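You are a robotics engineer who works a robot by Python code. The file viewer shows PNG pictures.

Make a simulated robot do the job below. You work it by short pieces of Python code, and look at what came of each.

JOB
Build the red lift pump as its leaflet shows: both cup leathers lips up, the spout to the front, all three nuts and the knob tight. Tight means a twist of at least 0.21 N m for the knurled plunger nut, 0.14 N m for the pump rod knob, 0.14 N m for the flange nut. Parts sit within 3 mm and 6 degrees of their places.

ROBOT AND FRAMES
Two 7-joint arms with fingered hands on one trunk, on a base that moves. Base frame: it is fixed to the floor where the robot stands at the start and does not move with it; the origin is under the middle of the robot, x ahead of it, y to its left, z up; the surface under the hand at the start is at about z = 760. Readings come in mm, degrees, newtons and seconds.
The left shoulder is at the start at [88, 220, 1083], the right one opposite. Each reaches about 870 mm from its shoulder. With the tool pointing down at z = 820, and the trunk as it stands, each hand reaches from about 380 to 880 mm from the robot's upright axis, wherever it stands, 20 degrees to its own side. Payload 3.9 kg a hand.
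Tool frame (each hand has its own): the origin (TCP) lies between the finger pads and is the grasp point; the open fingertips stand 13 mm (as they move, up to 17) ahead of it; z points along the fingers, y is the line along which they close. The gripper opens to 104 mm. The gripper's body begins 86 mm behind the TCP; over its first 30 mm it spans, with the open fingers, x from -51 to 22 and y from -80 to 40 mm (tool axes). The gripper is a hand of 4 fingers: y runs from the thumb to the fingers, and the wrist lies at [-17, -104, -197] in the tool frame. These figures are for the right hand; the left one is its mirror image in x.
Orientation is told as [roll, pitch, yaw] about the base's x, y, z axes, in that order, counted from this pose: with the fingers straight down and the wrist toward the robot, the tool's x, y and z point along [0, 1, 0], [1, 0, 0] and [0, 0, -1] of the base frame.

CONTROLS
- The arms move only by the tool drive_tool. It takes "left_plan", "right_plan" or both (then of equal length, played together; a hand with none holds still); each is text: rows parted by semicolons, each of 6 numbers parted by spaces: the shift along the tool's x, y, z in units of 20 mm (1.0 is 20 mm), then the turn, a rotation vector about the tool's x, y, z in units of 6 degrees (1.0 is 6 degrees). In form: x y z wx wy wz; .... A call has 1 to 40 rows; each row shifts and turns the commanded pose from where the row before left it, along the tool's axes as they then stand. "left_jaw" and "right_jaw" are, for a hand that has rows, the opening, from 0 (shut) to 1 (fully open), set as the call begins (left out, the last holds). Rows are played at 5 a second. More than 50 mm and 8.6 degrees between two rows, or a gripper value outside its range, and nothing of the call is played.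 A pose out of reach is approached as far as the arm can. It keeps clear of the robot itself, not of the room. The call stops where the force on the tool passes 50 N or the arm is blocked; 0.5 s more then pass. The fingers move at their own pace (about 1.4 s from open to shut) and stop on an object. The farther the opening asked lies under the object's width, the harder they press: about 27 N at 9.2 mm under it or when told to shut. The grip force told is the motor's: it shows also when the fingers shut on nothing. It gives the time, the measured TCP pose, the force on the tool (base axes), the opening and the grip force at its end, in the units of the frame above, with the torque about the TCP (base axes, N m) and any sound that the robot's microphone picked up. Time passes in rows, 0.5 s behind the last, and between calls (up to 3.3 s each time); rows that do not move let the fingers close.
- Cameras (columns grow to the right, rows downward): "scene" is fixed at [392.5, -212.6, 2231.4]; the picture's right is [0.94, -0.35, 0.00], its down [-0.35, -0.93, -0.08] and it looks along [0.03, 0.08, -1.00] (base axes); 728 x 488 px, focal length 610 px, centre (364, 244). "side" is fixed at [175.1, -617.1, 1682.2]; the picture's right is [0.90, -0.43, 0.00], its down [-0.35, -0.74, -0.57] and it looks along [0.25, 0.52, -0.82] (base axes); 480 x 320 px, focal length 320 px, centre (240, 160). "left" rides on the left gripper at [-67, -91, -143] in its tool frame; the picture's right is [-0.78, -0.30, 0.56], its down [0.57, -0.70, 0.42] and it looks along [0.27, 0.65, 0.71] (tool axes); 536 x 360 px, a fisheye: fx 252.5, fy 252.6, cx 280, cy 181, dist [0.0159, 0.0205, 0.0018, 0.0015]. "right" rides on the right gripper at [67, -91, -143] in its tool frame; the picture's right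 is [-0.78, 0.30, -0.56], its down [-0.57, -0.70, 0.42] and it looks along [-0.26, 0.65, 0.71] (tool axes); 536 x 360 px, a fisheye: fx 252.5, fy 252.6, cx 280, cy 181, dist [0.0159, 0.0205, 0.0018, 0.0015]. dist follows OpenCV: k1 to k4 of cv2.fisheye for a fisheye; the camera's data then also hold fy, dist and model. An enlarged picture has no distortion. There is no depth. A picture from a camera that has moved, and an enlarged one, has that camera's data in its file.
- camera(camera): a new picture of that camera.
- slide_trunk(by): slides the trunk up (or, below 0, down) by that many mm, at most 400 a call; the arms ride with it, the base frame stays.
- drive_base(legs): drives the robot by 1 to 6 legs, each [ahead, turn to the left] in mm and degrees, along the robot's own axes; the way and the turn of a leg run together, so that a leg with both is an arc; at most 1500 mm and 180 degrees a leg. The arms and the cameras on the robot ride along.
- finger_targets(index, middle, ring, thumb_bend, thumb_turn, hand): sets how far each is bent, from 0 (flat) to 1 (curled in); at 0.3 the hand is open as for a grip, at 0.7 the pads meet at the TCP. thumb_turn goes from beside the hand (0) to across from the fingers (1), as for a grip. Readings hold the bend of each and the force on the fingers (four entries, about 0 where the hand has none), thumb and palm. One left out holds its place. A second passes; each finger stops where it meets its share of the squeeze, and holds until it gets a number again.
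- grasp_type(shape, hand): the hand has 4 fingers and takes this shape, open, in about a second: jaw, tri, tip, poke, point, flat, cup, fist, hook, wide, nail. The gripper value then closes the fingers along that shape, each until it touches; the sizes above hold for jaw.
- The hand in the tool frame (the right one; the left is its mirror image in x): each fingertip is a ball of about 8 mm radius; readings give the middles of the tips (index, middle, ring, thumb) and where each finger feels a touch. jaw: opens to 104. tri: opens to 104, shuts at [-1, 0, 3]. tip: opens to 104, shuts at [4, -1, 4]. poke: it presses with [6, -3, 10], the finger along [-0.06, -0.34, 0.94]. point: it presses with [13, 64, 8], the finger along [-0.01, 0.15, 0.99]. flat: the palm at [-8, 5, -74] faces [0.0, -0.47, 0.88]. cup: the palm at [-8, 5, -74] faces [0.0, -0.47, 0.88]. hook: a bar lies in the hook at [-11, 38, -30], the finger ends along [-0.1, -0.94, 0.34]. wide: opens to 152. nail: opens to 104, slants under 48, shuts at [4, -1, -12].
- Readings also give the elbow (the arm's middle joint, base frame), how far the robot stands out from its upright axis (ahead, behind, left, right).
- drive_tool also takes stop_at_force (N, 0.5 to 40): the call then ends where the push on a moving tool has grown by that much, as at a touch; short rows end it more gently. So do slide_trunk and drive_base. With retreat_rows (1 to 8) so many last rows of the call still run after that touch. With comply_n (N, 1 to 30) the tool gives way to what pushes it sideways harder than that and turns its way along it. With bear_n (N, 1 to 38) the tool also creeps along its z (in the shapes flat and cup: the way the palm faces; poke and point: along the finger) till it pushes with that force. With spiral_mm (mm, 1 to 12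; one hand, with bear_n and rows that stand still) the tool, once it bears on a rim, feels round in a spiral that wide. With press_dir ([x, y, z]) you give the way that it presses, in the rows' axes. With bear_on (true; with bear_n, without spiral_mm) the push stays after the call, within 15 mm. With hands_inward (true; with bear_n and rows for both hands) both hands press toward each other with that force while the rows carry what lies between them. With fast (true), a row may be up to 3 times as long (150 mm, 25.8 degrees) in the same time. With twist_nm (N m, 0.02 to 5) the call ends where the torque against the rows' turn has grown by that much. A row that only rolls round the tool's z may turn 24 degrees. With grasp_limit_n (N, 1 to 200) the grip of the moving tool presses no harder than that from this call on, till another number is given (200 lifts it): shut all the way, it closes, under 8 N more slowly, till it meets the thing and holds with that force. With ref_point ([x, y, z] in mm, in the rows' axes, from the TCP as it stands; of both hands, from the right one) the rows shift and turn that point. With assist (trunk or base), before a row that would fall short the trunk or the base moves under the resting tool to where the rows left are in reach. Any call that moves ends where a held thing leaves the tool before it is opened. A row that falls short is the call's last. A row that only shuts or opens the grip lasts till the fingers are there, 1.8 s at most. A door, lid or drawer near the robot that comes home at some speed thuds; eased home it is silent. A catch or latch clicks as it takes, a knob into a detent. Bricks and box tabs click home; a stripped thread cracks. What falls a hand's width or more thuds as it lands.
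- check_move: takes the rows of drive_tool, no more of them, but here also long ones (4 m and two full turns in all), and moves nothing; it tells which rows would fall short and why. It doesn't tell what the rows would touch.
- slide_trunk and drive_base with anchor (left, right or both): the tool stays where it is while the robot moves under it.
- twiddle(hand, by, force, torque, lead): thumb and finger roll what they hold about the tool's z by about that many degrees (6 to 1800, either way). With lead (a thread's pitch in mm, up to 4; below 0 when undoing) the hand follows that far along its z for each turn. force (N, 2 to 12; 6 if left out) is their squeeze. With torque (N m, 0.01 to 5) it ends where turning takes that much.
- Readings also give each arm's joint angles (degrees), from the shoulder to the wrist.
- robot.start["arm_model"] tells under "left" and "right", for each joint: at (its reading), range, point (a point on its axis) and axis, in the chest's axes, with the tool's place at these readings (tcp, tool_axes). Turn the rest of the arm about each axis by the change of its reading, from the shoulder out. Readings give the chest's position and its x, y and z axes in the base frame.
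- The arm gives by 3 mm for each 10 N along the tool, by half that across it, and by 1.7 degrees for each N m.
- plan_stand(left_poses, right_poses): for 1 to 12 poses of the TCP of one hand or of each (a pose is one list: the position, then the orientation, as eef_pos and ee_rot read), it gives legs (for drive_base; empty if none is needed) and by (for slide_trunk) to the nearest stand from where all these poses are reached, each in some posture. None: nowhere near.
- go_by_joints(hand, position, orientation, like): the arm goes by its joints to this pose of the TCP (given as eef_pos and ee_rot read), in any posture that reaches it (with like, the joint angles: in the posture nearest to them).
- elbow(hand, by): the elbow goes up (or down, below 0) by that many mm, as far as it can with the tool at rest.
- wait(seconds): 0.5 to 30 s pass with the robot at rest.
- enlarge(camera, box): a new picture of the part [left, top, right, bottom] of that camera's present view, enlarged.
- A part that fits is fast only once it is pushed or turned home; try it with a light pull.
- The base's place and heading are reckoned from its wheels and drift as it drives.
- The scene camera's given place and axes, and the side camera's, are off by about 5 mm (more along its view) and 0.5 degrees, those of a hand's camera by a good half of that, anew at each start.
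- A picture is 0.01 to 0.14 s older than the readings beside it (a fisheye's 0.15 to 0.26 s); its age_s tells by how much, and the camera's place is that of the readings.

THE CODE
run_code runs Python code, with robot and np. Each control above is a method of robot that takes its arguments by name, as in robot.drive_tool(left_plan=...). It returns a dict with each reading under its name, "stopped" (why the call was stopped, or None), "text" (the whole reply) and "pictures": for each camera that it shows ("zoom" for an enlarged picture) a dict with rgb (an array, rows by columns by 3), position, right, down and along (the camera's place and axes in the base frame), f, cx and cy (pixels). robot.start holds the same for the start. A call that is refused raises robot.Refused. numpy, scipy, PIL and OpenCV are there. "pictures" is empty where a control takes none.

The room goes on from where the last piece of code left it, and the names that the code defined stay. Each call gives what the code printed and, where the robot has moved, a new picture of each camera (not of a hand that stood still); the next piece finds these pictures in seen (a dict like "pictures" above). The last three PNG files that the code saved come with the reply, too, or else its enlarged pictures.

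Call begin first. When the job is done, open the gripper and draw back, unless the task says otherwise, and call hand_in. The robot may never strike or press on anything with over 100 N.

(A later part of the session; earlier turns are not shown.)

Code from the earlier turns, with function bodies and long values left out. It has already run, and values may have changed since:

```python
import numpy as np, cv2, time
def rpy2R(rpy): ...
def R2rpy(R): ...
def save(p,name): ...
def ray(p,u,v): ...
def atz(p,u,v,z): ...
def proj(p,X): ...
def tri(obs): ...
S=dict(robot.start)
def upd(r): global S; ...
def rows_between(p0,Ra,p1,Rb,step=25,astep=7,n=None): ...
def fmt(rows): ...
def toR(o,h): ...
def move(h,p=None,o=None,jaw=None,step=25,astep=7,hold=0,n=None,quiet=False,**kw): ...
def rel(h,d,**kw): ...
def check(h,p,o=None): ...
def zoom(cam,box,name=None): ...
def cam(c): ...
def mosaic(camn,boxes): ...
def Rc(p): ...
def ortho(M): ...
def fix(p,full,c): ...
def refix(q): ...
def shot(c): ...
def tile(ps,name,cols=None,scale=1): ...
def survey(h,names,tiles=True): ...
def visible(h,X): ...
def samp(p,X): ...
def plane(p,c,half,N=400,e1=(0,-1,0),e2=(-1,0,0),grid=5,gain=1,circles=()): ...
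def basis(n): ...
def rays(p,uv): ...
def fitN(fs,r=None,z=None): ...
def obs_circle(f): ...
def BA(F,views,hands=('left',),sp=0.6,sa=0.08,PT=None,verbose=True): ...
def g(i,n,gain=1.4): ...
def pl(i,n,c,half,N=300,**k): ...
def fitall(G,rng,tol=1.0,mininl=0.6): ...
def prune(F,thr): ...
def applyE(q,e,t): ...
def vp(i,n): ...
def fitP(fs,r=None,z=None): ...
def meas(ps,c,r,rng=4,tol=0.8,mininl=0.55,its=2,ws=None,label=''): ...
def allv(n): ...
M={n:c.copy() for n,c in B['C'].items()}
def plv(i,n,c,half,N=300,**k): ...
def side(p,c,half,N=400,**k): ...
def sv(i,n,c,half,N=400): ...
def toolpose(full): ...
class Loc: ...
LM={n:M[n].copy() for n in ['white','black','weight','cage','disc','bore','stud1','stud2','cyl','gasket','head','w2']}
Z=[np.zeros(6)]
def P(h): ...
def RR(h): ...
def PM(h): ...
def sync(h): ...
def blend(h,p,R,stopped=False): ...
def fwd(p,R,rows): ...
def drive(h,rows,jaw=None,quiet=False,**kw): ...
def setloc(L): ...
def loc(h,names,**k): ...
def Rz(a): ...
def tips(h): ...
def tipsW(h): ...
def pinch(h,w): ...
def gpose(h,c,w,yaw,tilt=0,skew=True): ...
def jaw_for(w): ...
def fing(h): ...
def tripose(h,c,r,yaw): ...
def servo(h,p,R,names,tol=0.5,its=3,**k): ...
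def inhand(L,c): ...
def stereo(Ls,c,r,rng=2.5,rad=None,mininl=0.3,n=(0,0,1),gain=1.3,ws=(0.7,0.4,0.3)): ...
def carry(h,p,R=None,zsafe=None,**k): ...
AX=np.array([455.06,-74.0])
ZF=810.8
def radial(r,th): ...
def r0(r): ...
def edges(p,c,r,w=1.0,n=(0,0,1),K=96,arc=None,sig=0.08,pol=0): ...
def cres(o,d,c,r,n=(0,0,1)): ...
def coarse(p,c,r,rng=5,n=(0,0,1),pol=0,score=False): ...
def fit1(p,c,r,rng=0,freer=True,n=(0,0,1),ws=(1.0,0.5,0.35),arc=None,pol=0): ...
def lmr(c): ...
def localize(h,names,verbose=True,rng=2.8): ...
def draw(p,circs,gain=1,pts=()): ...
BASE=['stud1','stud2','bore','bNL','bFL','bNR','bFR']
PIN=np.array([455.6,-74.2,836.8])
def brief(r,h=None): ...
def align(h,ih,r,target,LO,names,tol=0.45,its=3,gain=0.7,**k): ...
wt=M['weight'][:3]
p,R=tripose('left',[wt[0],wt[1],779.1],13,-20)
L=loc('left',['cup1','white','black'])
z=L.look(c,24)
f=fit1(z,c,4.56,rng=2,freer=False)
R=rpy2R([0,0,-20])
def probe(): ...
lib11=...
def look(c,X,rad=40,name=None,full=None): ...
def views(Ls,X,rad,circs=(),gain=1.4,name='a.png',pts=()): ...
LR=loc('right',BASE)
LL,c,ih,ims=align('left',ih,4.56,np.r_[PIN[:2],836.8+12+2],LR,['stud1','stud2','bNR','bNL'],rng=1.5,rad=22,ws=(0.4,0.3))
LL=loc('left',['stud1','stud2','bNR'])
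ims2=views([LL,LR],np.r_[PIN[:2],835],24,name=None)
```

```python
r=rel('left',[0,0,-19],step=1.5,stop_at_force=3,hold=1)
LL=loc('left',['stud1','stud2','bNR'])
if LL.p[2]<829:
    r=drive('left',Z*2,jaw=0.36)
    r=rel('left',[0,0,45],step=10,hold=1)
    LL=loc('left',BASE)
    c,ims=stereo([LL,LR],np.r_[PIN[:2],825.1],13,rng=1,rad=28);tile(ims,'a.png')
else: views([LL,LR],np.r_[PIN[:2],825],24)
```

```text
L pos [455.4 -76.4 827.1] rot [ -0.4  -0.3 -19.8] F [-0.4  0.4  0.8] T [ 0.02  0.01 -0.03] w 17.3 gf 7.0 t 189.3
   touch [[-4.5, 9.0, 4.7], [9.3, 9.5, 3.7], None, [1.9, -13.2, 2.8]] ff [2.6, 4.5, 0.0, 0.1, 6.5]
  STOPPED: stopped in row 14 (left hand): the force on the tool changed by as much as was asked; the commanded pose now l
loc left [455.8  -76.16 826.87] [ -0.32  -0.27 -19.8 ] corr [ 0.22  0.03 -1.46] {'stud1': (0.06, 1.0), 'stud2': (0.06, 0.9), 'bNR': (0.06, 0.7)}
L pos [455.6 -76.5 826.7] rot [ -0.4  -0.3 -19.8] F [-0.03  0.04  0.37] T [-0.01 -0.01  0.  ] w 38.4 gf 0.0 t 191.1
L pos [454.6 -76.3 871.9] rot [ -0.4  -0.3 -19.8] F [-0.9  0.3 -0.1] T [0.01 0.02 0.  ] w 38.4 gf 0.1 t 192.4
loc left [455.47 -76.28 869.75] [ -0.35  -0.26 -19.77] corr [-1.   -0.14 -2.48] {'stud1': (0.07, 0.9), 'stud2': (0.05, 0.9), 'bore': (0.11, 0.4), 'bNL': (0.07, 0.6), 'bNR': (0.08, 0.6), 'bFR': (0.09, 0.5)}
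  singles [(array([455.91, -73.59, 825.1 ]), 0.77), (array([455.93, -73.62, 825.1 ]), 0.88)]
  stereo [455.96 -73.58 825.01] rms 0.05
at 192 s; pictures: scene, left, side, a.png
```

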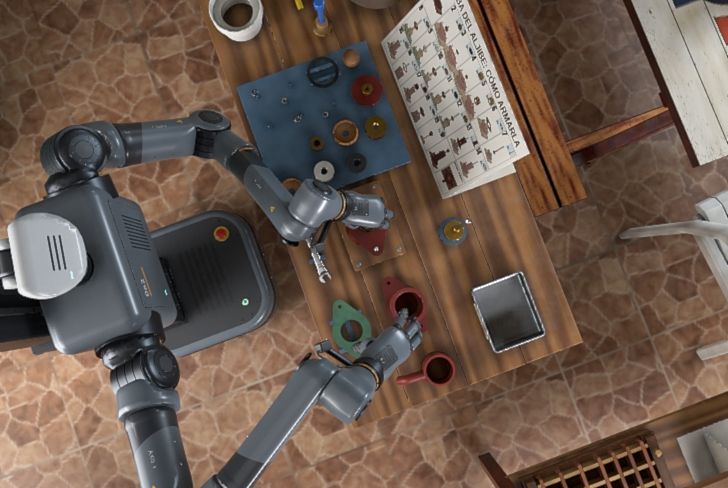

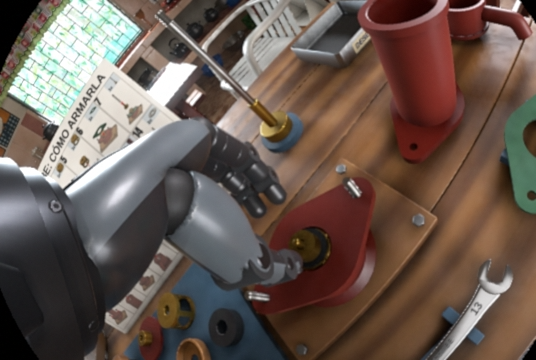

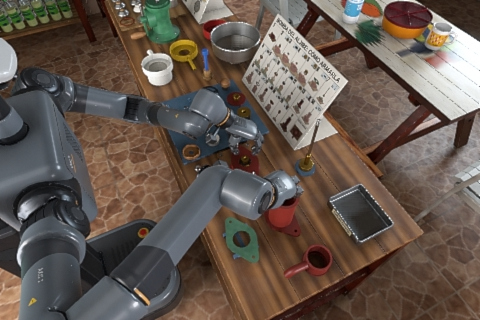

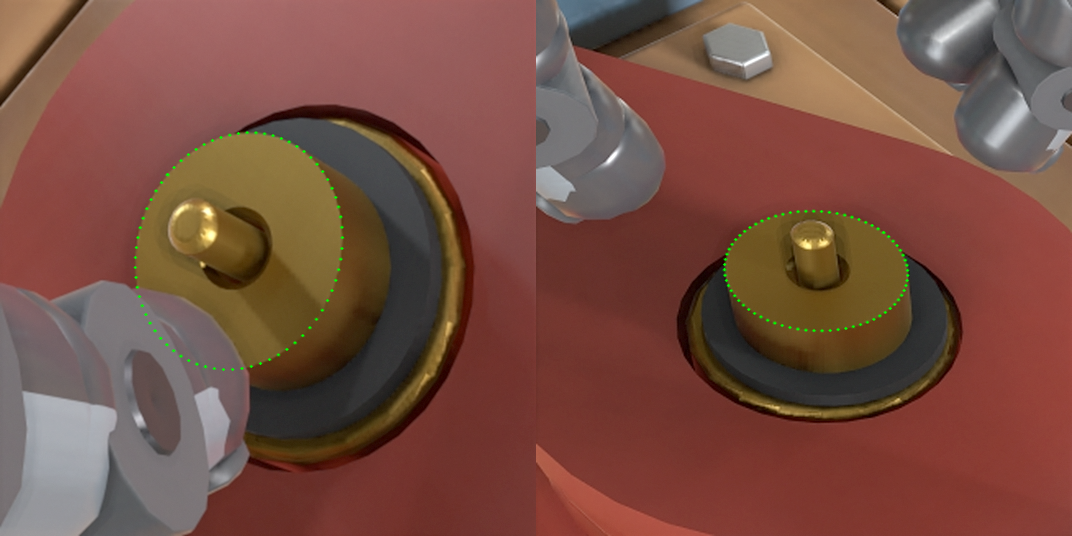

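```python
move('left',[500,230,930],[0,-20,0],hold=1,jaw=0.65)
LL=loc('left',['white','black','cage','cup2'])
A0=np.array([657,-68,765.]);e1=np.array([0,-1,0.]);up=np.array([135,0,277.]);up/=np.linalg.norm(up)
def leaf(L,y,t,half=35,N=520):
    X=np.array([657,y,765.])+up*t;z=L.look(X,half*1.3)
    return plane(z,X,half,N,e1=e1,e2=-up,grid=0) if z is not None else np.zeros((N,N,3))
tile([leaf(LL,88,228,42),leaf(LL,28,228,42),leaf(LL,-30,228,42),leaf(LL,330,140,42),leaf(LL,270,140,42),leaf(LL,210,140,42)],'a.png',3)
cg=M['cage'][:3]
tile([plv(i,'cage',np.r_[cg[:2],772.9],35,400,circles=(26,)) for i in (0,1,3,5)],'b.png')
```

```text
L pos [498.6 231.4 930.7] rot [  0.  -20.1   0. ] F [ 0.6 -0.2 -0.3] T [ 0.    0.02 -0.02] w 65.6 gf 0.1 t 195.6
loc left [499.83 230.78 930.49] [  0.09 -20.11  -0.04] corr [-0.06 -0.29 -0.74] {'black': (0.04, 0.9), 'cage': (0.04, 0.8), 'cup2': (0.04, 0.9)}
at 196 s; pictures: scene, left, side, a.png, b.png
```

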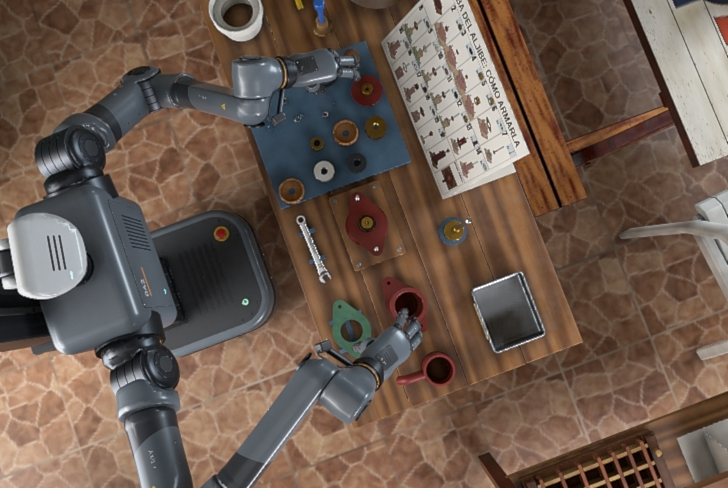

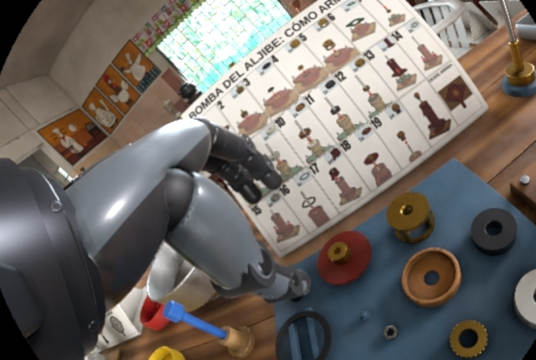

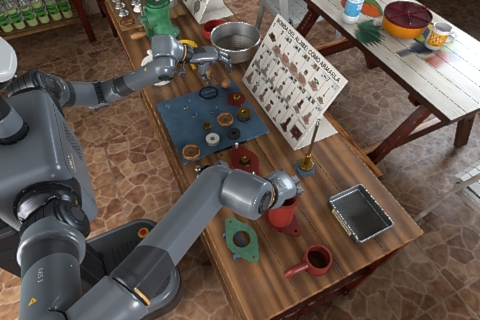

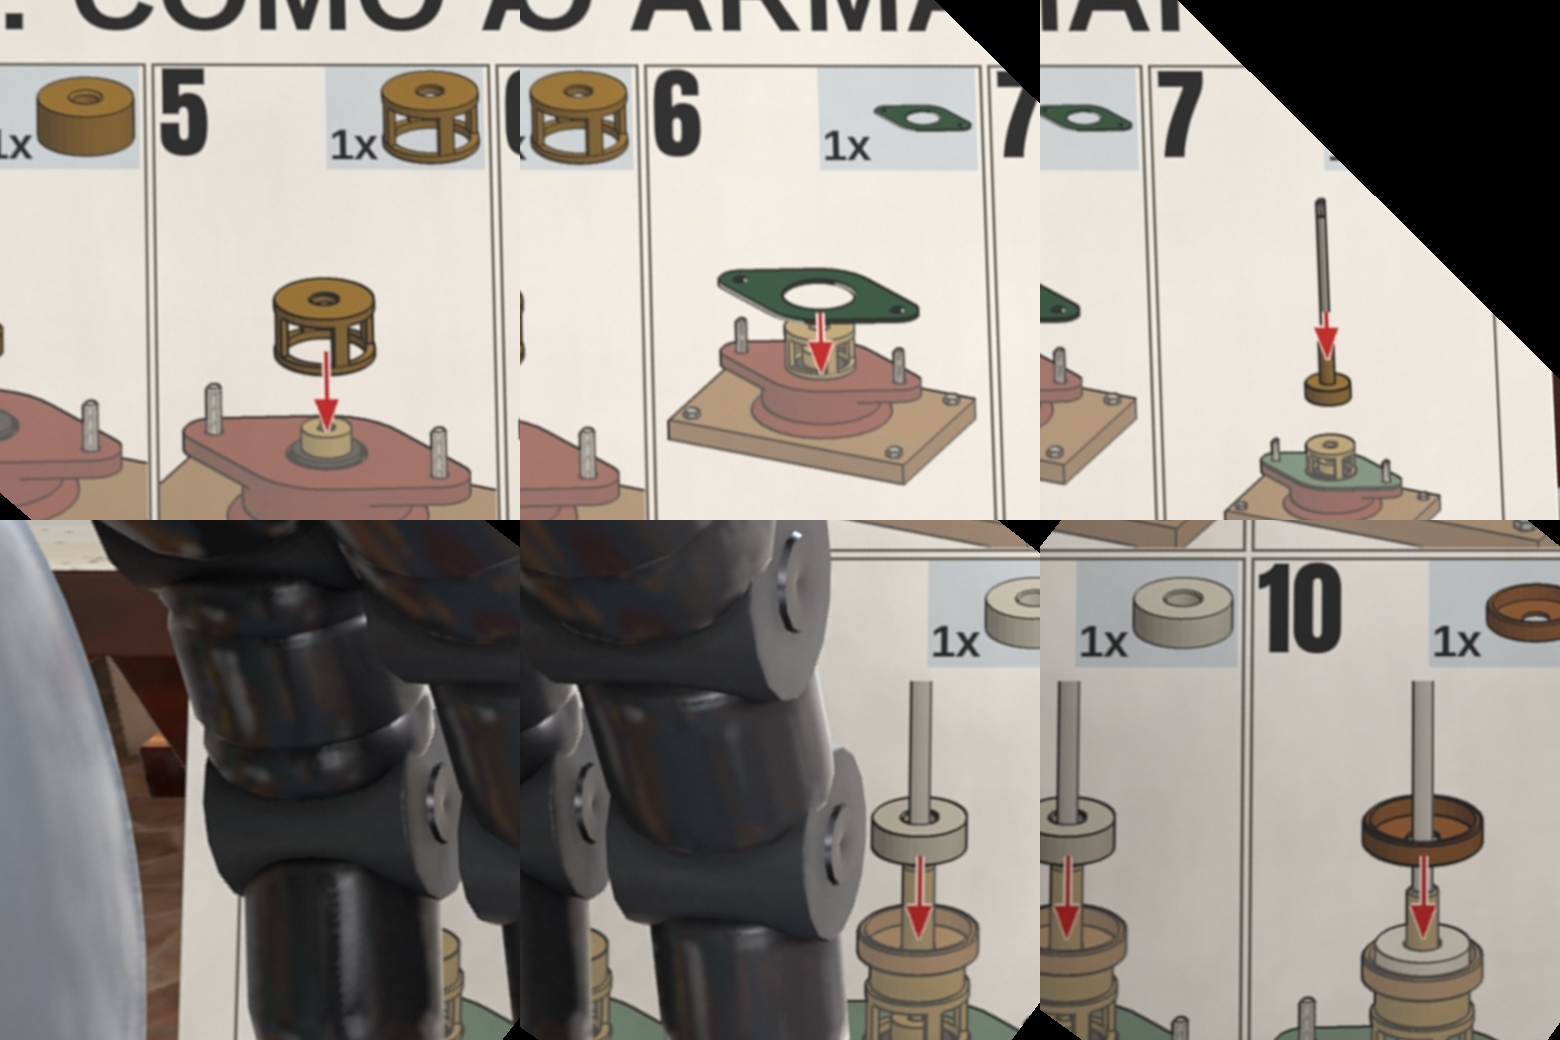

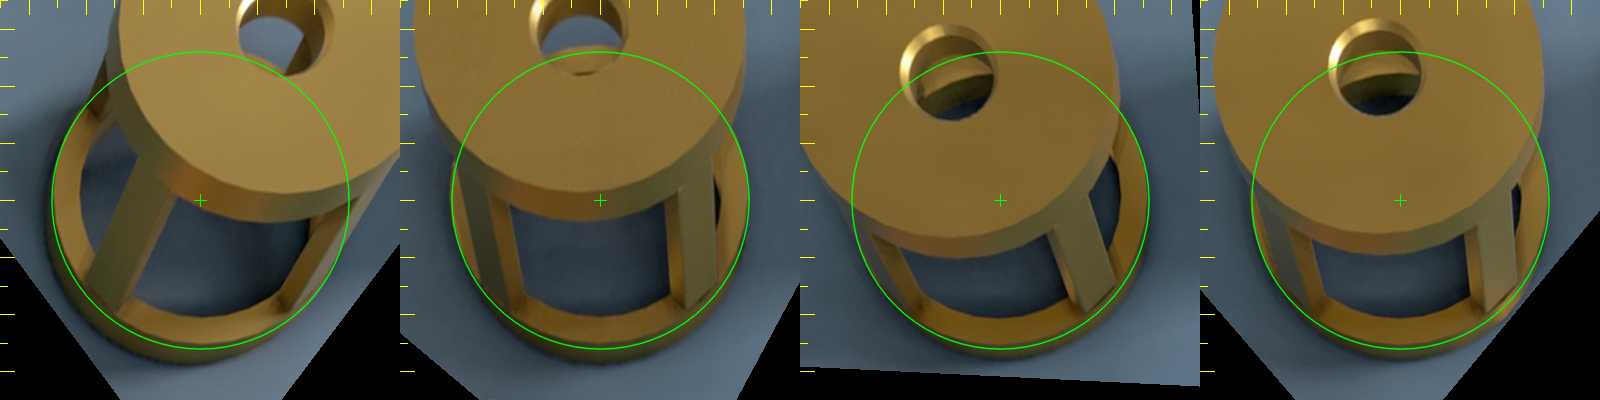

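```python
p,R=tripose('left',[cg[0],cg[1],798.6],26,-20)
move('left',p+[0,0,70],R,jaw=0.66,quiet=True)
move('left',p+[0,0,22],R,hold=1,quiet=True)
L=servo('left',p+[0,0,22],R,['black','cage','bFL','white'],its=1,tol=0.8)
r=move('left',p,R,step=8,stop_at_force=4,hold=1)
L=servo('left',p,R,['black','cage','bFL'],tol=0.8)
r=drive('left',Z*2,jaw=0.0,grasp_limit_n=9)
r=rel('left',[0,0,14],step=4,hold=2)
L=loc('left',['bFL','white','black'])
c=L.p+L.R@np.array([0.8,1.0,0.5]);z=L.look(c,38);f=fit1(z,c,7.72,rng=2,freer=False);ih=inhand(L,f['c']);print(f['inl'],ih)
tile([draw(z,[(f['c'],25.9),(f['c'],7.72),(f['c']-[0,0,33],25.9)],1.4,tipsW('left')[[0,1,3]])],'a.png')
```

```text
servo err [-0.4   0.76 -0.07] ['black', 'bFL']
  servo err [ 0.16 -0.08  0.64] ['black', 'cage', 'bFL', 'white']
L pos [556.8 137.3 804.5] rot [  0.1  -0.4 -20.1] F [ 0.3 -0.1  0.4] T [ 0.03 -0.02  0.04] w 66.8 gf 0.1 t 199.8
  servo err [-0.61  0.22 -1.83] ['black', 'cage', 'bFL']
  servo err [-0.89  0.75  0.65] ['black', 'cage', 'bFL']
  servo err [ 0.65  0.85 -0.24] ['black', 'bFL']
  servo err [ 0.42 -1.43 -1.13] ['bFL']
L pos [555.8 137.9 803.2] rot [  0.    0.1 -20.1] F [ 0.06 -0.11 -0.01] T [-0.01 -0.01 -0.02] w 43.6 gf 9.0 t 203.2
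   touch [[-7.2, 23.8, 3.5], [10.0, 23.6, 4.2], None, [1.0, -25.9, 2.7]] ff [4.7, 4.6, 0.0, 0.0, 9.0]
L pos [555.9 138.7 816.7] rot [  0.1   0.2 -20.1] F [-0.23  0.4  -1.26] T [ 0.01 -0.01 -0.04] w 42.8 gf 8.8 t 204.7
   touch [[-7.2, 23.7, 5.6], [9.8, 24.0, 3.8], None, [1.4, -25.0, 2.9]] ff [4.0, 4.9, 0.0, 0.0, 8.8]
loc left [556.26 139.41 815.67] [  0.19   0.23 -19.86] corr [-0.28  1.14 -1.09] {'bFL': (0.13, 0.6), 'white': (0.07, 0.5), 'black': (0.12, 0.5)}
0.6666666666666666 [ 0.56 -0.77  0.51]
at 205 s; pictures: scene, left, side, a.png
```

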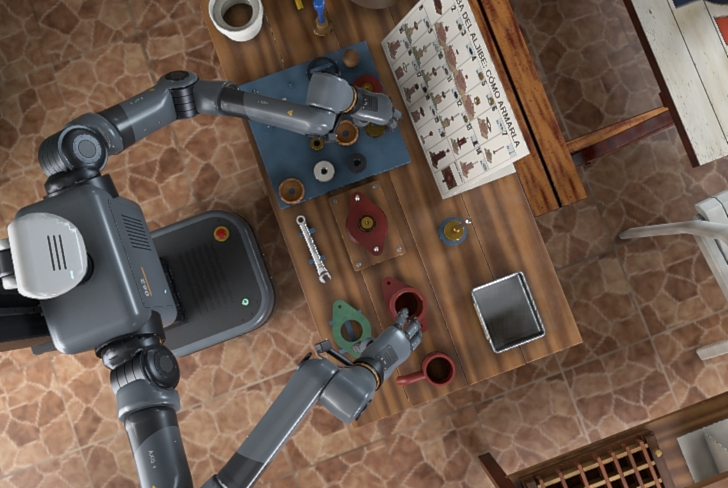

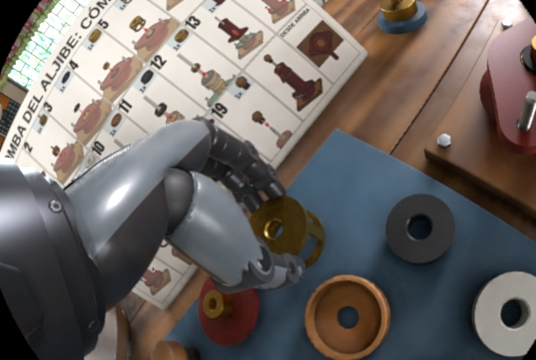

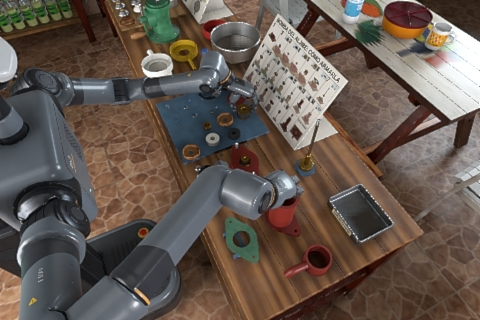

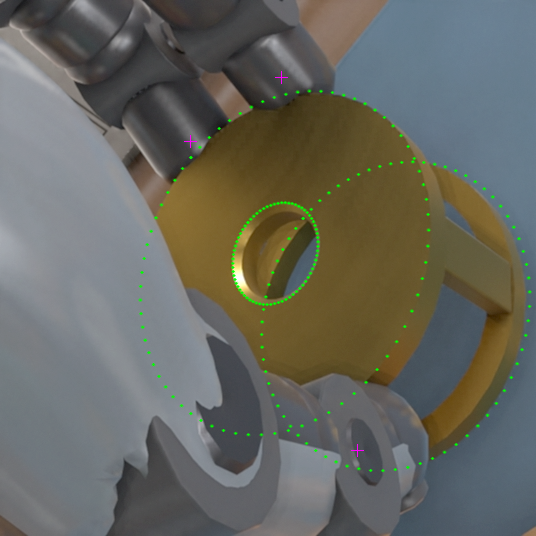

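```python
del LM['cage']
R=rpy2R([0,0,-20])
carry('left',np.r_[AX,ZF+33+31]-R@ih,R,zsafe=900)
LR=loc('right',BASE)
NB=['stud1','stud2','bNR','bNL','bFR']
LL,c,ih,ims=align('left',ih,7.72,np.r_[AX,ZF+33+31],LR,NB,rng=2,rad=38,ws=(0.4,0.3),tol=1.2,its=1)
rel('left',[0,0,-25],step=4,stop_at_force=3)
LL,c,ih,ims=align('left',ih,7.72,np.r_[AX,ZF+33+5],LR,NB,rng=2,rad=38,ws=(0.4,0.3),tol=0.5)
views([LL,LR],c-[0,0,15],42,[(c,25.9),(c-[0,0,33],25.9),(c,7.72)])
```

```text
L pos [455.6 -75.1 874.6] rot [  0.    0.3 -20.1] F [-0.2  0.4 -0.7] T [-0.05 -0.03 -0.02] w 43.1 gf 9.1 t 209.4
   touch [[-7.3, 24.3, 5.0], [11.4, 24.0, 4.5], None, [-0.1, -26.7, 3.1]] ff [3.7, 4.7, 0.0, 0.1, 8.3]
loc right [ 399.71 -310.26  998.01] [9.88 0.17 9.87] corr [ 0.39 -0.18  0.19] {'stud2': (0.06, 0.9), 'bore': (0.06, 0.7), 'bNL': (0.07, 0.7), 'bNR': (0.15, 0.7), 'bFR': (0.15, 0.6)}
  singles [(array([454.51, -74.07, 879.97]), 0.69), (array([454.51, -74.31, 879.97]), 0.73)]
  stereo [454.76 -74.01 879.6 ] rms 0.07
 align err [ 0.3   0.01 -4.8 ] ih [ 0.28 -0.99  0.88] ['stud1', 'stud2', 'bNR', 'bFR']
  singles [(array([454.57, -73.09, 869.97]), 0.81), (array([454.44, -73.27, 869.97]), 0.62)]
  stereo [454.63 -73.09 869.8 ] rms 0.10
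 align err [ 0.43 -0.91  5.  ] ih [ 0.79 -0.71  1.06] ['stud1', 'stud2', 'bNR', 'bNL', 'bFR']
L pos [455.2 -72.8 845.9] rot [  0.    0.3 -20.1] F [ 0.6  0.9 -1. ] T [0.01 0.01 0.01] w 43.1 gf 9.1 t 211.8
   touch [[-6.6, 23.8, 5.0], [11.2, 23.9, 4.1], None, [0.4, -26.0, 3.1]] ff [3.7, 5.3, 0.0, 0.0, 9.0]
  singles [(array([455.3 , -72.35, 844.86]), 0.75), (array([455.18, -72.19, 844.86]), 0.69)]
  stereo [455.   -72.44 845.24] rms 0.07
 align err [ 0.06 -1.56  3.56] ih [ 0.97 -0.74  0.68] ['stud2', 'bNR', 'bNL', 'bFR']
  singles [(array([454.7 , -74.77, 847.23]), 0.74), (array([454.69, -74.73, 847.23]), 0.64)]
  stereo [454.68 -74.76 847.25] rms 0.07
 align err [0.38 0.76 1.55] ih [ 0.98 -0.72  0.67] ['stud2', 'bNR', 'bNL', 'bFR']
  singles [(array([454.93, -74.21, 849.59]), 0.67), (array([455.28, -73.98, 849.59]), 0.68)]
  stereo [455.13 -74.06 849.61] rms 0.15
 align err [-0.07  0.06 -0.81] ih [ 0.75 -0.79  0.65] ['stud1', 'stud2', 'bNR', 'bNL', 'bFR']
at 213 s; pictures: scene, left, side, a.png
```

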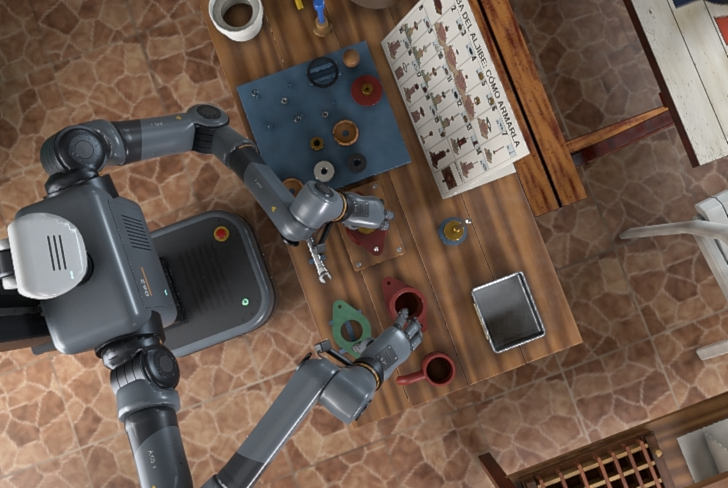

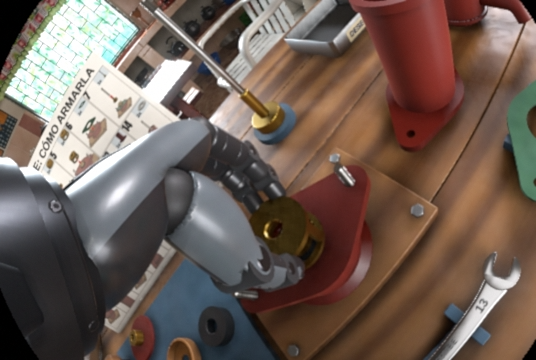

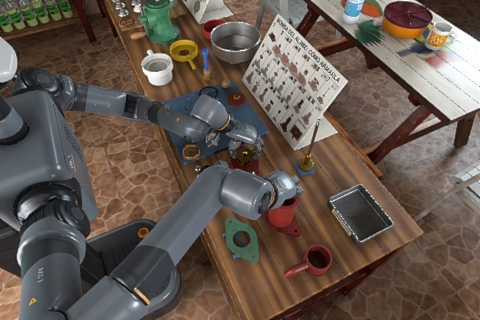

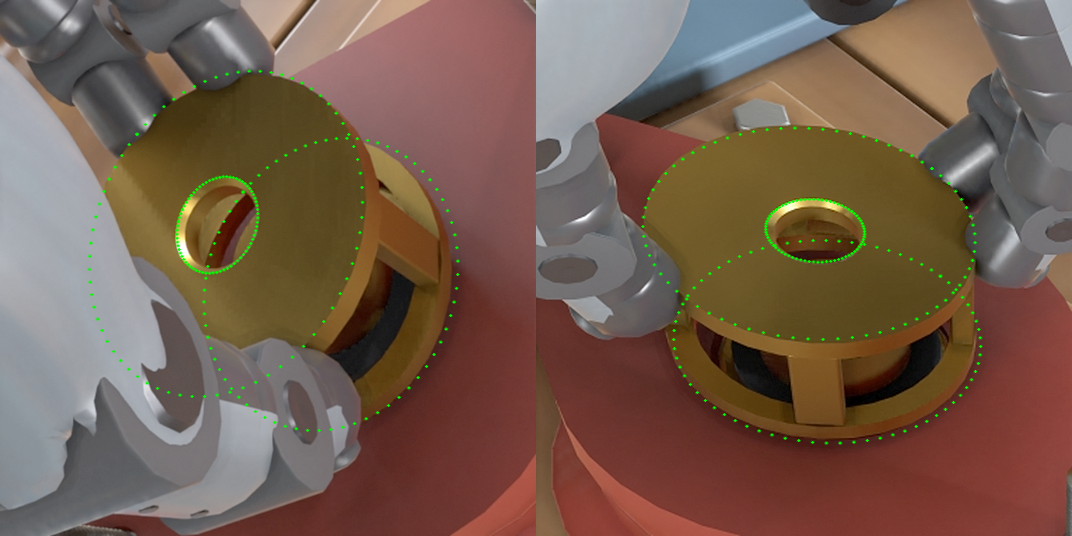

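```python
lib12=r'''
_last_shot_clock=[None]
_shot=shot
def shot(c):
    if _last_shot_clock[0]!=S['clock']:
        upd(robot.wait(seconds=0.5));_last_shot_clock[0]=S['clock']
    return _shot(c)
'''
open('/workdir/lib12.py','w').write(lib12); exec(lib12)
rel('left',[0.6,-0.2,-2],hold=1,quiet=True)
r=rel('left',[0,0,-7],step=1,stop_at_force=3,hold=1)
LL=loc('left',NB)
c,ims=stereo([LL,LR],LL.p+LL.R@ih,7.72,rng=2,rad=38,ws=(0.4,0.3))
if c[2]<845:
    r=drive('left',Z*2,jaw=0.62)
    r=rel('left',[0,0,45],step=10,hold=1)
    LL=loc('left',NB)
    c,ims=stereo([LL,LR],c,7.72,rng=2,rad=38,ws=(0.4,0.3))
views([LL,LR],c-[0,0,15],42,[(c,25.9),(np.r_[c[:2],ZF],25.9),(c,7.72)])
```

```text
L pos [455.9 -73.9 846. ] rot [  0.    0.2 -20.1] F [ 0.2 -0.3  0.3] T [-0.03  0.02  0.03] w 43.2 gf 8.8 t 215.8
   touch [[-7.0, 23.2, 5.4], [10.5, 24.4, 4.6], None, [1.0, -25.9, 3.3]] ff [4.2, 5.3, 0.0, 0.0, 9.2]
  STOPPED: stopped in row 8 (left hand): the force on the tool changed by as much as was asked; the commanded pose now li
loc left [456.34 -74.66 844.36] [  0.03   0.24 -20.02] corr [-0.92 -0.14 -0.59] {'stud2': (0.05, 0.9), 'bNR': (0.06, 0.7), 'bNL': (0.03, 0.6), 'bFR': (0.08, 0.7)}
  singles [(array([455.95, -73.03, 843.71]), 0.67), (array([455.94, -72.98, 843.71]), 0.73)]
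  stereo [455.91 -73.03 843.75] rms 0.06
L pos [456.  -74.1 846. ] rot [  0.    0.3 -20.1] F [ 0.11  0.04 -0.04] T [ 0.    0.03 -0.01] w 63.6 gf 0.1 t 217.9
L pos [456.2 -75.2 889.4] rot [ -0.1   0.3 -20.1] F [-0.1  0.4  0.5] T [ 0.01 -0.01  0.01] w 63.6 gf 0.0 t 219.3
loc left [455.1  -74.8  888.54] [  0.06   0.22 -20.01] corr [-0.42  0.47  0.28] {'stud1': (0.09, 0.5), 'stud2': (0.05, 1.0), 'bNR': (0.08, 0.7), 'bNL': (0.06, 0.4), 'bFR': (0.09, 0.6)}
  singles [(array([455.71, -72.93, 843.75]), 0.79), (array([455.8 , -73.04, 843.75]), 0.7)]
  stereo [455.87 -72.9  843.53] rms 0.07
at 220 s; pictures: scene, left, side, a.png
```

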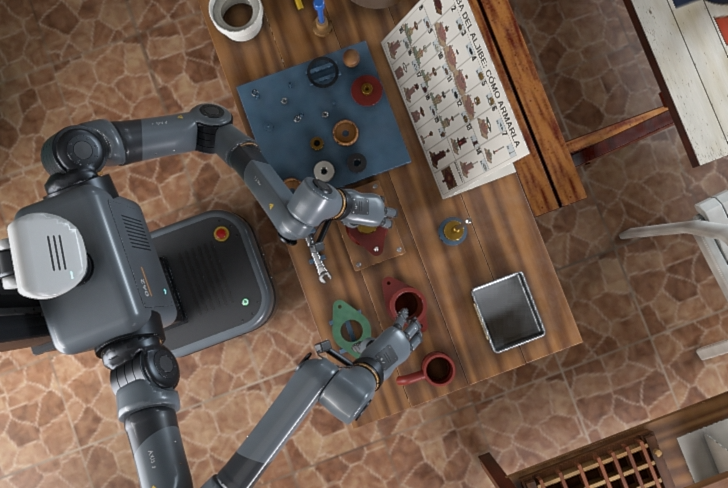

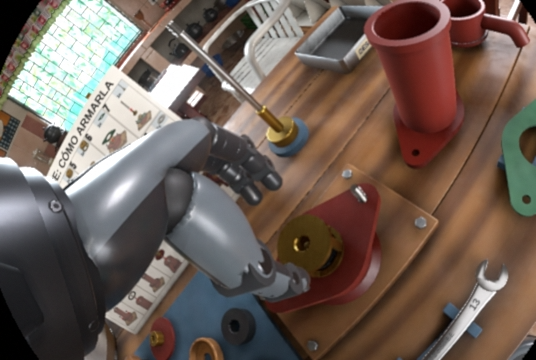

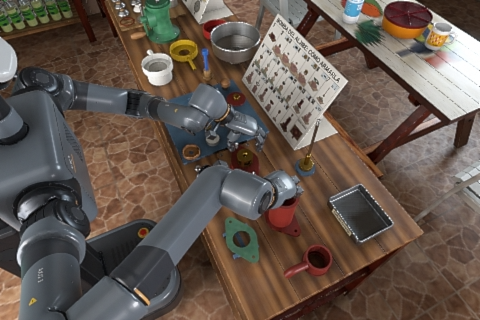

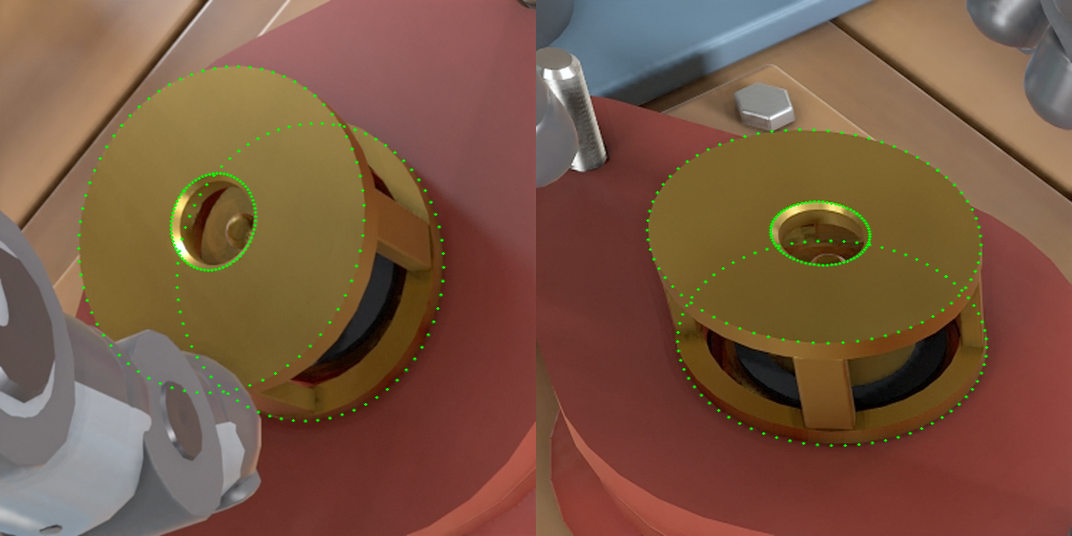

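```python
R=RR('left');ih0=np.array([0.8,-0.75,0.65])
move('left',c-R@ih0+[0,0,8],R,step=10,quiet=True)
move('left',c-R@ih0,R,step=4,hold=1,stop_at_force=3)
L=servo('left',c-R@ih0,R,NB,tol=0.8,its=1)
r=drive('left',Z*2,jaw=0.0,grasp_limit_n=6)
LL,c,ih,ims=align('left',ih0,7.72,np.r_[AX,843.9],LR,NB,rng=2,rad=38,ws=(0.4,0.3),tol=0.35,its=6)
r=drive('left',Z*2,jaw=0.62)
r=rel('left',[0,0,45],step=10,hold=1)
LL=loc('left',NB)
c,ims=stereo([LL,LR],c,7.72,rng=2,rad=38,ws=(0.4,0.3));CAGE=c
views([LL,LR],c-[0,0,15],42,[(np.r_[AX,c[2]],25.9)])
```

```text
L pos [455.6 -73.9 846.1] rot [  0.    0.2 -20.1] F [0.4 0.6 0.7] T [0.04 0.   0.02] w 63.6 gf 0.0 t 222.2
  servo err [-0.   -0.4  -0.72] ['stud2', 'bNR', 'bNL', 'bFR']
L pos [455.7 -73.9 845.8] rot [  0.    0.3 -20.1] F [ 0.16  0.02 -0.05] T [-0.02  0.    0.  ] w 45.0 gf 5.4 t 224.4
   touch [[-6.9, 23.9, 5.0], [9.7, 24.8, 3.9], None, [0.5, -25.6, 2.7]] ff [2.4, 3.2, 0.1, 0.0, 5.5]
  singles [(array([455.06, -72.72, 844.47]), 0.83), (array([455.26, -73.3 , 844.47]), 0.73)]
  stereo [455.83 -72.53 843.43] rms 0.10
 align err [-0.77 -1.47  0.47] ih [ 0.85 -0.72  1.69] ['stud2', 'bNR', 'bNL', 'bFR']
  singles [(array([456.  , -73.11, 843.  ]), 0.75), (array([455.85, -73.04, 843.  ]), 0.71)]
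  stereo [455.77 -73.19 843.23] rms 0.08
 align err [-0.71 -0.81  0.67] ih [ 0.95 -0.88  1.46] ['stud2', 'bNR', 'bNL', 'bFR']
  singles [(array([455.38, -74.69, 843.71]), 0.67), (array([455.33, -74.52, 843.71]), 0.71)]
  stereo [455.18 -74.72 843.96] rms 0.06
 align err [-0.12  0.72 -0.06] ih [ 0.61 -1.09  1.21] ['stud2', 'bNR', 'bNL', 'bFR']
  singles [(array([454.28, -74.38, 844.6 ]), 0.67), (array([454.42, -74.55, 844.6 ]), 0.73)]
  stereo [454.68 -74.21 844.11] rms 0.07
 align err [ 0.38  0.21 -0.21] ih [ 0.8  -0.85  1.69] ['stud2', 'bNR', 'bNL', 'bFR']
  singles [(array([454.69, -74.21, 844.17]), 0.7), (array([454.67, -74.24, 844.17]), 0.72)]
  stereo [454.72 -74.19 844.1 ] rms 0.06
 align err [ 0.34  0.19 -0.2 ] ih [ 0.89 -0.78  1.77] ['stud2', 'bNR', 'bNL', 'bFR']
  singles [(array([455.16, -74.23, 843.48]), 0.66), (array([455.05, -74.09, 843.48]), 0.73)]
  stereo [454.91 -74.3  843.77] rms 0.07
 align err [0.15 0.3  0.13] ih [ 0.85 -0.91  1.48] ['stud2', 'bNR', 'bNL', 'bFR']
L pos [455.  -75.4 846.3] rot [  0.    0.3 -20.1] F [ 0.14 -0.06 -0.1 ] T [-0.02  0.01  0.02] w 63.8 gf 0.1 t 232.6
L pos [455.7 -76.2 891.1] rot [  0.    0.3 -20.1] F [ 0.4 -0.2 -0.1] T [-0.01 -0.01 -0.01] w 63.8 gf 0.0 t 234.0
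loc left [455.99 -75.4  890.91] [  0.08   0.25 -19.98] corr [-0.62 -0.75 -0.24] {'stud2': (0.05, 1.0), 'bNR': (0.07, 0.7), 'bNL': (0.05, 0.8), 'bFR': (0.07, 0.5)}
  singles [(array([454.41, -74.12, 843.77]), 0.72), (array([454.55, -74.38, 843.77]), 0.7)]
  stereo [454.79 -74.   843.22] rms 0.08
at 234 s; pictures: scene, side, a.png
```

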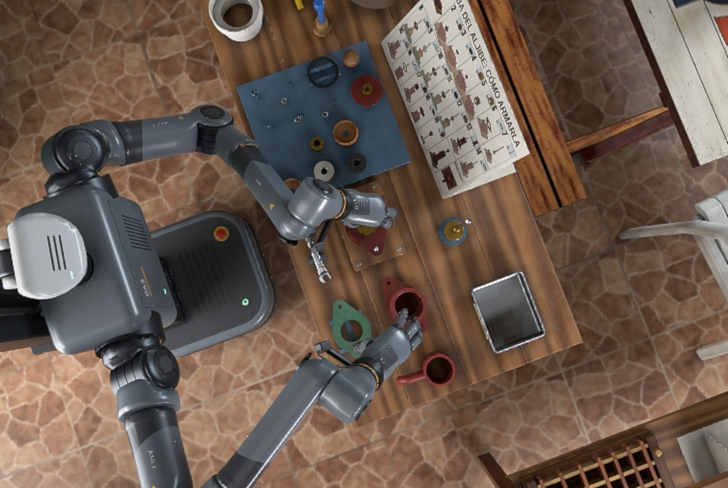

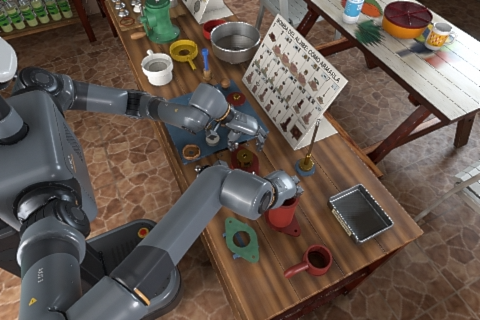

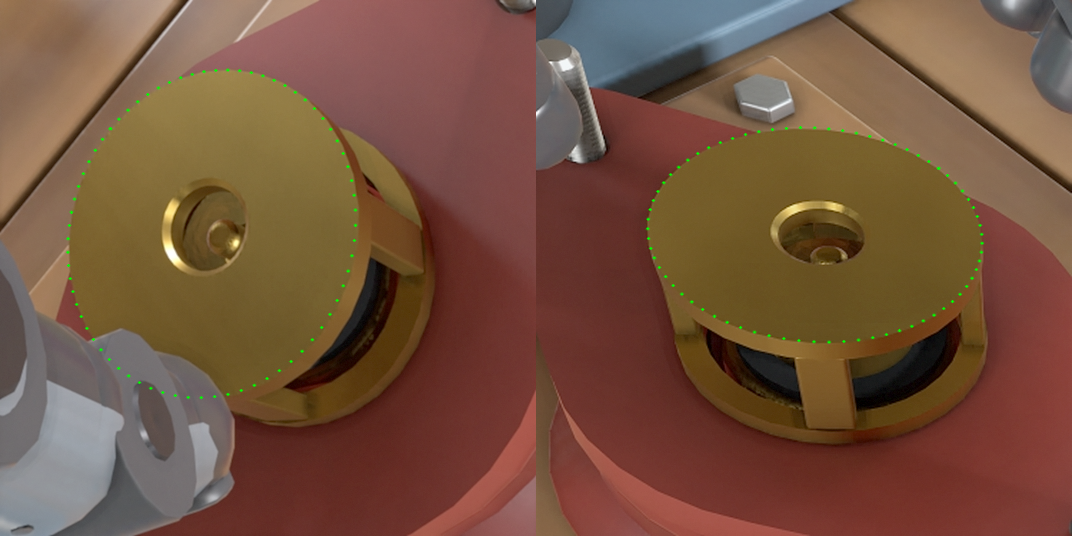

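```python
LM['cagetop']=np.r_[CAGE[:2],843.5,7.72]
rel('left',[0,0,60],quiet=True)
move('left',[400,165,990],[-10,0,-10],quiet=True)
upd(robot.grasp_type(shape='tri',hand='right'))
gk=M['gasket'][:3]
p,R=tripose('right',[gk[0],gk[1],771.8],46,6)
print(check('right',p,R))
move('right',[p[0],p[1],990],R,quiet=True,jaw=1.0)
move('right',p+[0,0,45],R,hold=1)
LR=loc('right',['gasket','stud2','bNR','stud1','bNL'])
print(tips('right'))
z1=LR.look(M['gh1'][:3],18);z2=LR.look(gk,55)
tile([plane(z1,np.r_[M['gh1'][:2],773.5],18,500,gain=1.3,circles=(4.65,)),side(z1,M['gh1'][:3],18,500),draw(z2,[(gk,26.6),(gk,46)],1.3)],'a.png')
```

```text
every row is in reach
right fingertips at the last pose, as now bent (base frame): [[390.0, -279.0, 773.0], [393.0, -302.0, 772.0], [329.0, -328.0, 827.0], [273.0, -303.0, 775.0]]
R pos [ 333.6 -298.9  964.3] rot [ 0.2 -0.1  6. ] F [-0.7 -0.6 -0.6] T [ 0.05  0.   -0.02] w 103.8 gf 0.0 t 241.0
  extra {'right hand out of reach, approached as far as the arm can': 'row 2 (row 2: joint 2, 4 at its end (1 is at the shoulder); short by 23.0 mm and 0.0 degrees)'}
loc right [ 335.5  -298.31  965.01] [ 0.08 -0.04  6.03] corr [ 0.75 -0.53  0.54] {'gasket': (0.13, 0.6), 'stud2': (0.14, 0.9), 'bNR': (0.12, 0.7), 'stud1': (0.09, 0.9), 'bNL': (0.08, 0.6)}
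[[ 12.7  58.5   2.7]
 [-10.8  60.1   3.5]
 [-29.9  -6.3 -53.8]
 [  0.3 -60.7   1.7]]
at 241 s; pictures: scene, right, left, side, a.png
```

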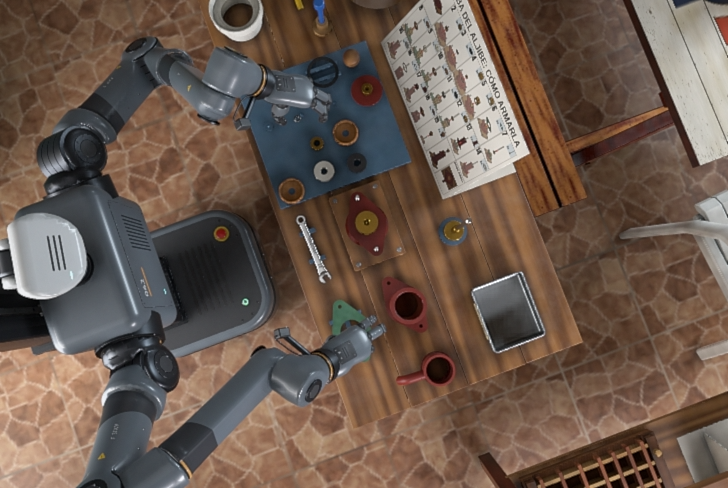

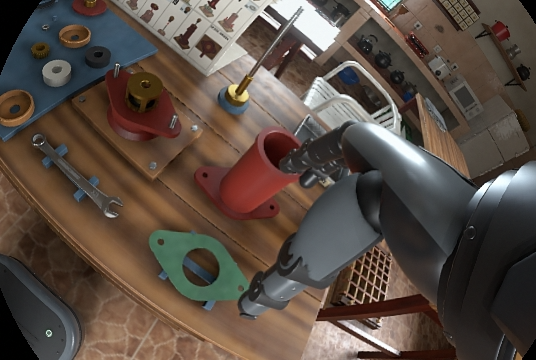

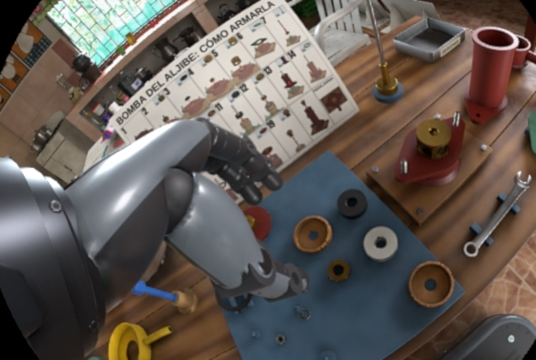

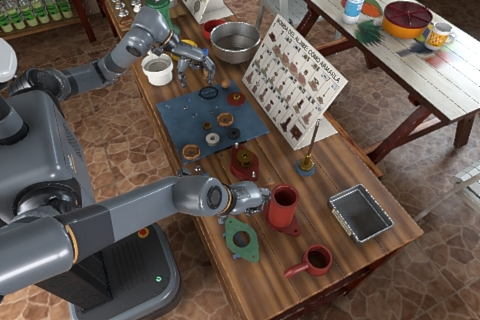

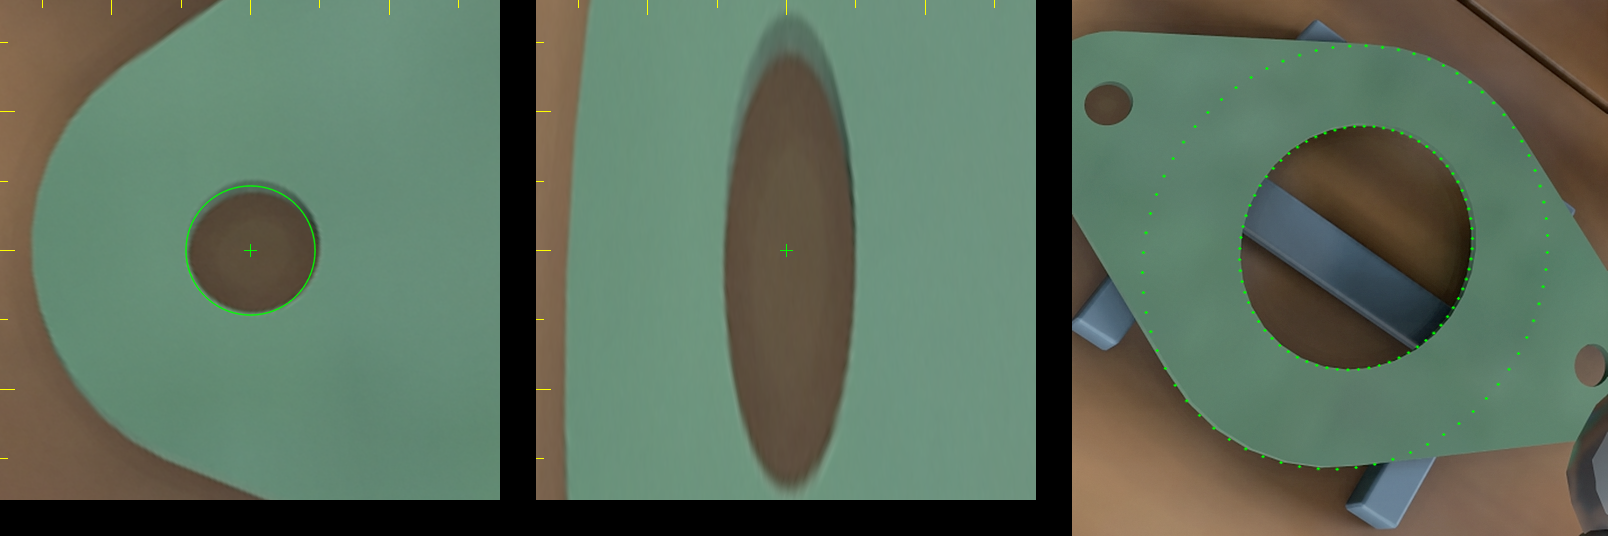

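```python
print(S['right_joint angles'],S['right_elbow'],S['trunk travel left (down, up)'])
r=upd(robot.elbow(hand='right',by=-150));brief(r,'right');print(S['right_joint angles'],S['right_elbow']);sync('right')
print(check('right',p,R))
```

```text
[20.6, 146.2, -19.5, 144.0, 104.8, -23.6, 43.5] [-81.9, -393.1, 1306.5] [-525.0, 415.0]
R pos [ 334.9 -298.2  965.5] rot [ 0.1 -0.1  6. ] F [0.1 0.3 0.6] T [ 0.02 -0.01  0.  ] w 103.8 gf 0.1 t 241.9
  extra {'right hand out of reach, approached as far as the arm can': 'row 1'}
[20.6, 146.2, -19.5, 144.0, 104.8, -23.6, 43.5] [-81.9, -393.1, 1306.5]
right hand would fall short: row 1, 2 (row 1: joint 2, 4 at its end (1 is at the shoulder); short by 29.0 mm and 0.0 degrees; another posture of the arm reaches the last pose; with assist the robot looks for a place from which the rows are in reach)
right fingertips at the last pose, as now bent (base frame): [[388.0, -278.0, 772.0], [391.0, -301.0, 771.0], [327.0, -327.0, 830.0], [271.0, -303.0, 775.0]]
at 242 s; pictures: scene, side
```

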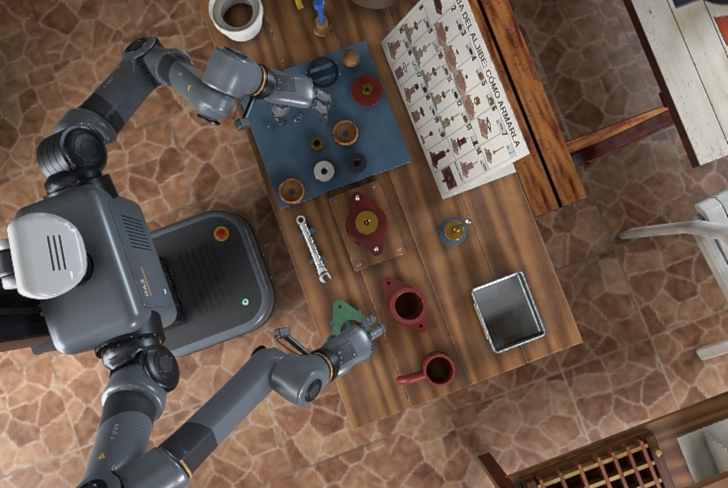

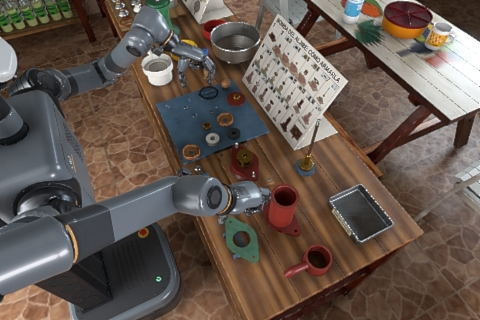

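```python
print(S['left_joint angles'],S['left_elbow'])
move('right',[470,-340,1020],R,hold=1);print(S['right_joint angles'],S['right_elbow'])
r=upd(robot.elbow(hand='right',by=-220));brief(r,'right');print(S['right_joint angles'],S['right_elbow']);sync('right')
print(check('right',p,R))
```

```text
[34.7, 47.2, -10.1, 131.5, 56.0, -100.6, 46.5] [127.0, 411.5, 935.4]
R pos [ 469.  -339.  1020.5] rot [0.1 0.2 6.1] F [-0.2  0.1  0.5] T [ 0.02 -0.02  0.01] w 103.8 gf 0.1 t 243.9
[-23.6, 135.9, 25.5, 105.3, 116.0, -40.7, 25.1] [21.1, -421.7, 1272.3]
R pos [ 468.8 -339.2 1019. ] rot [0.1 0.2 6. ] F [-0.4 -0.2 -0.2] T [-0.02 -0.01  0.02] w 103.8 gf 0.1 t 245.4
  extra {'right hand out of reach, approached as far as the arm can': 'row 1'}
[-60.6, 123.5, 69.5, 104.5, 96.9, -53.8, 30.6] [29.9, -466.7, 1202.0]
every row is in reach
right fingertips at the last pose, as now bent (base frame): [[390.0, -279.0, 773.0], [394.0, -302.0, 772.0], [329.0, -328.0, 830.0], [273.0, -304.0, 775.0]]
at 245 s; pictures: scene, right, side
```

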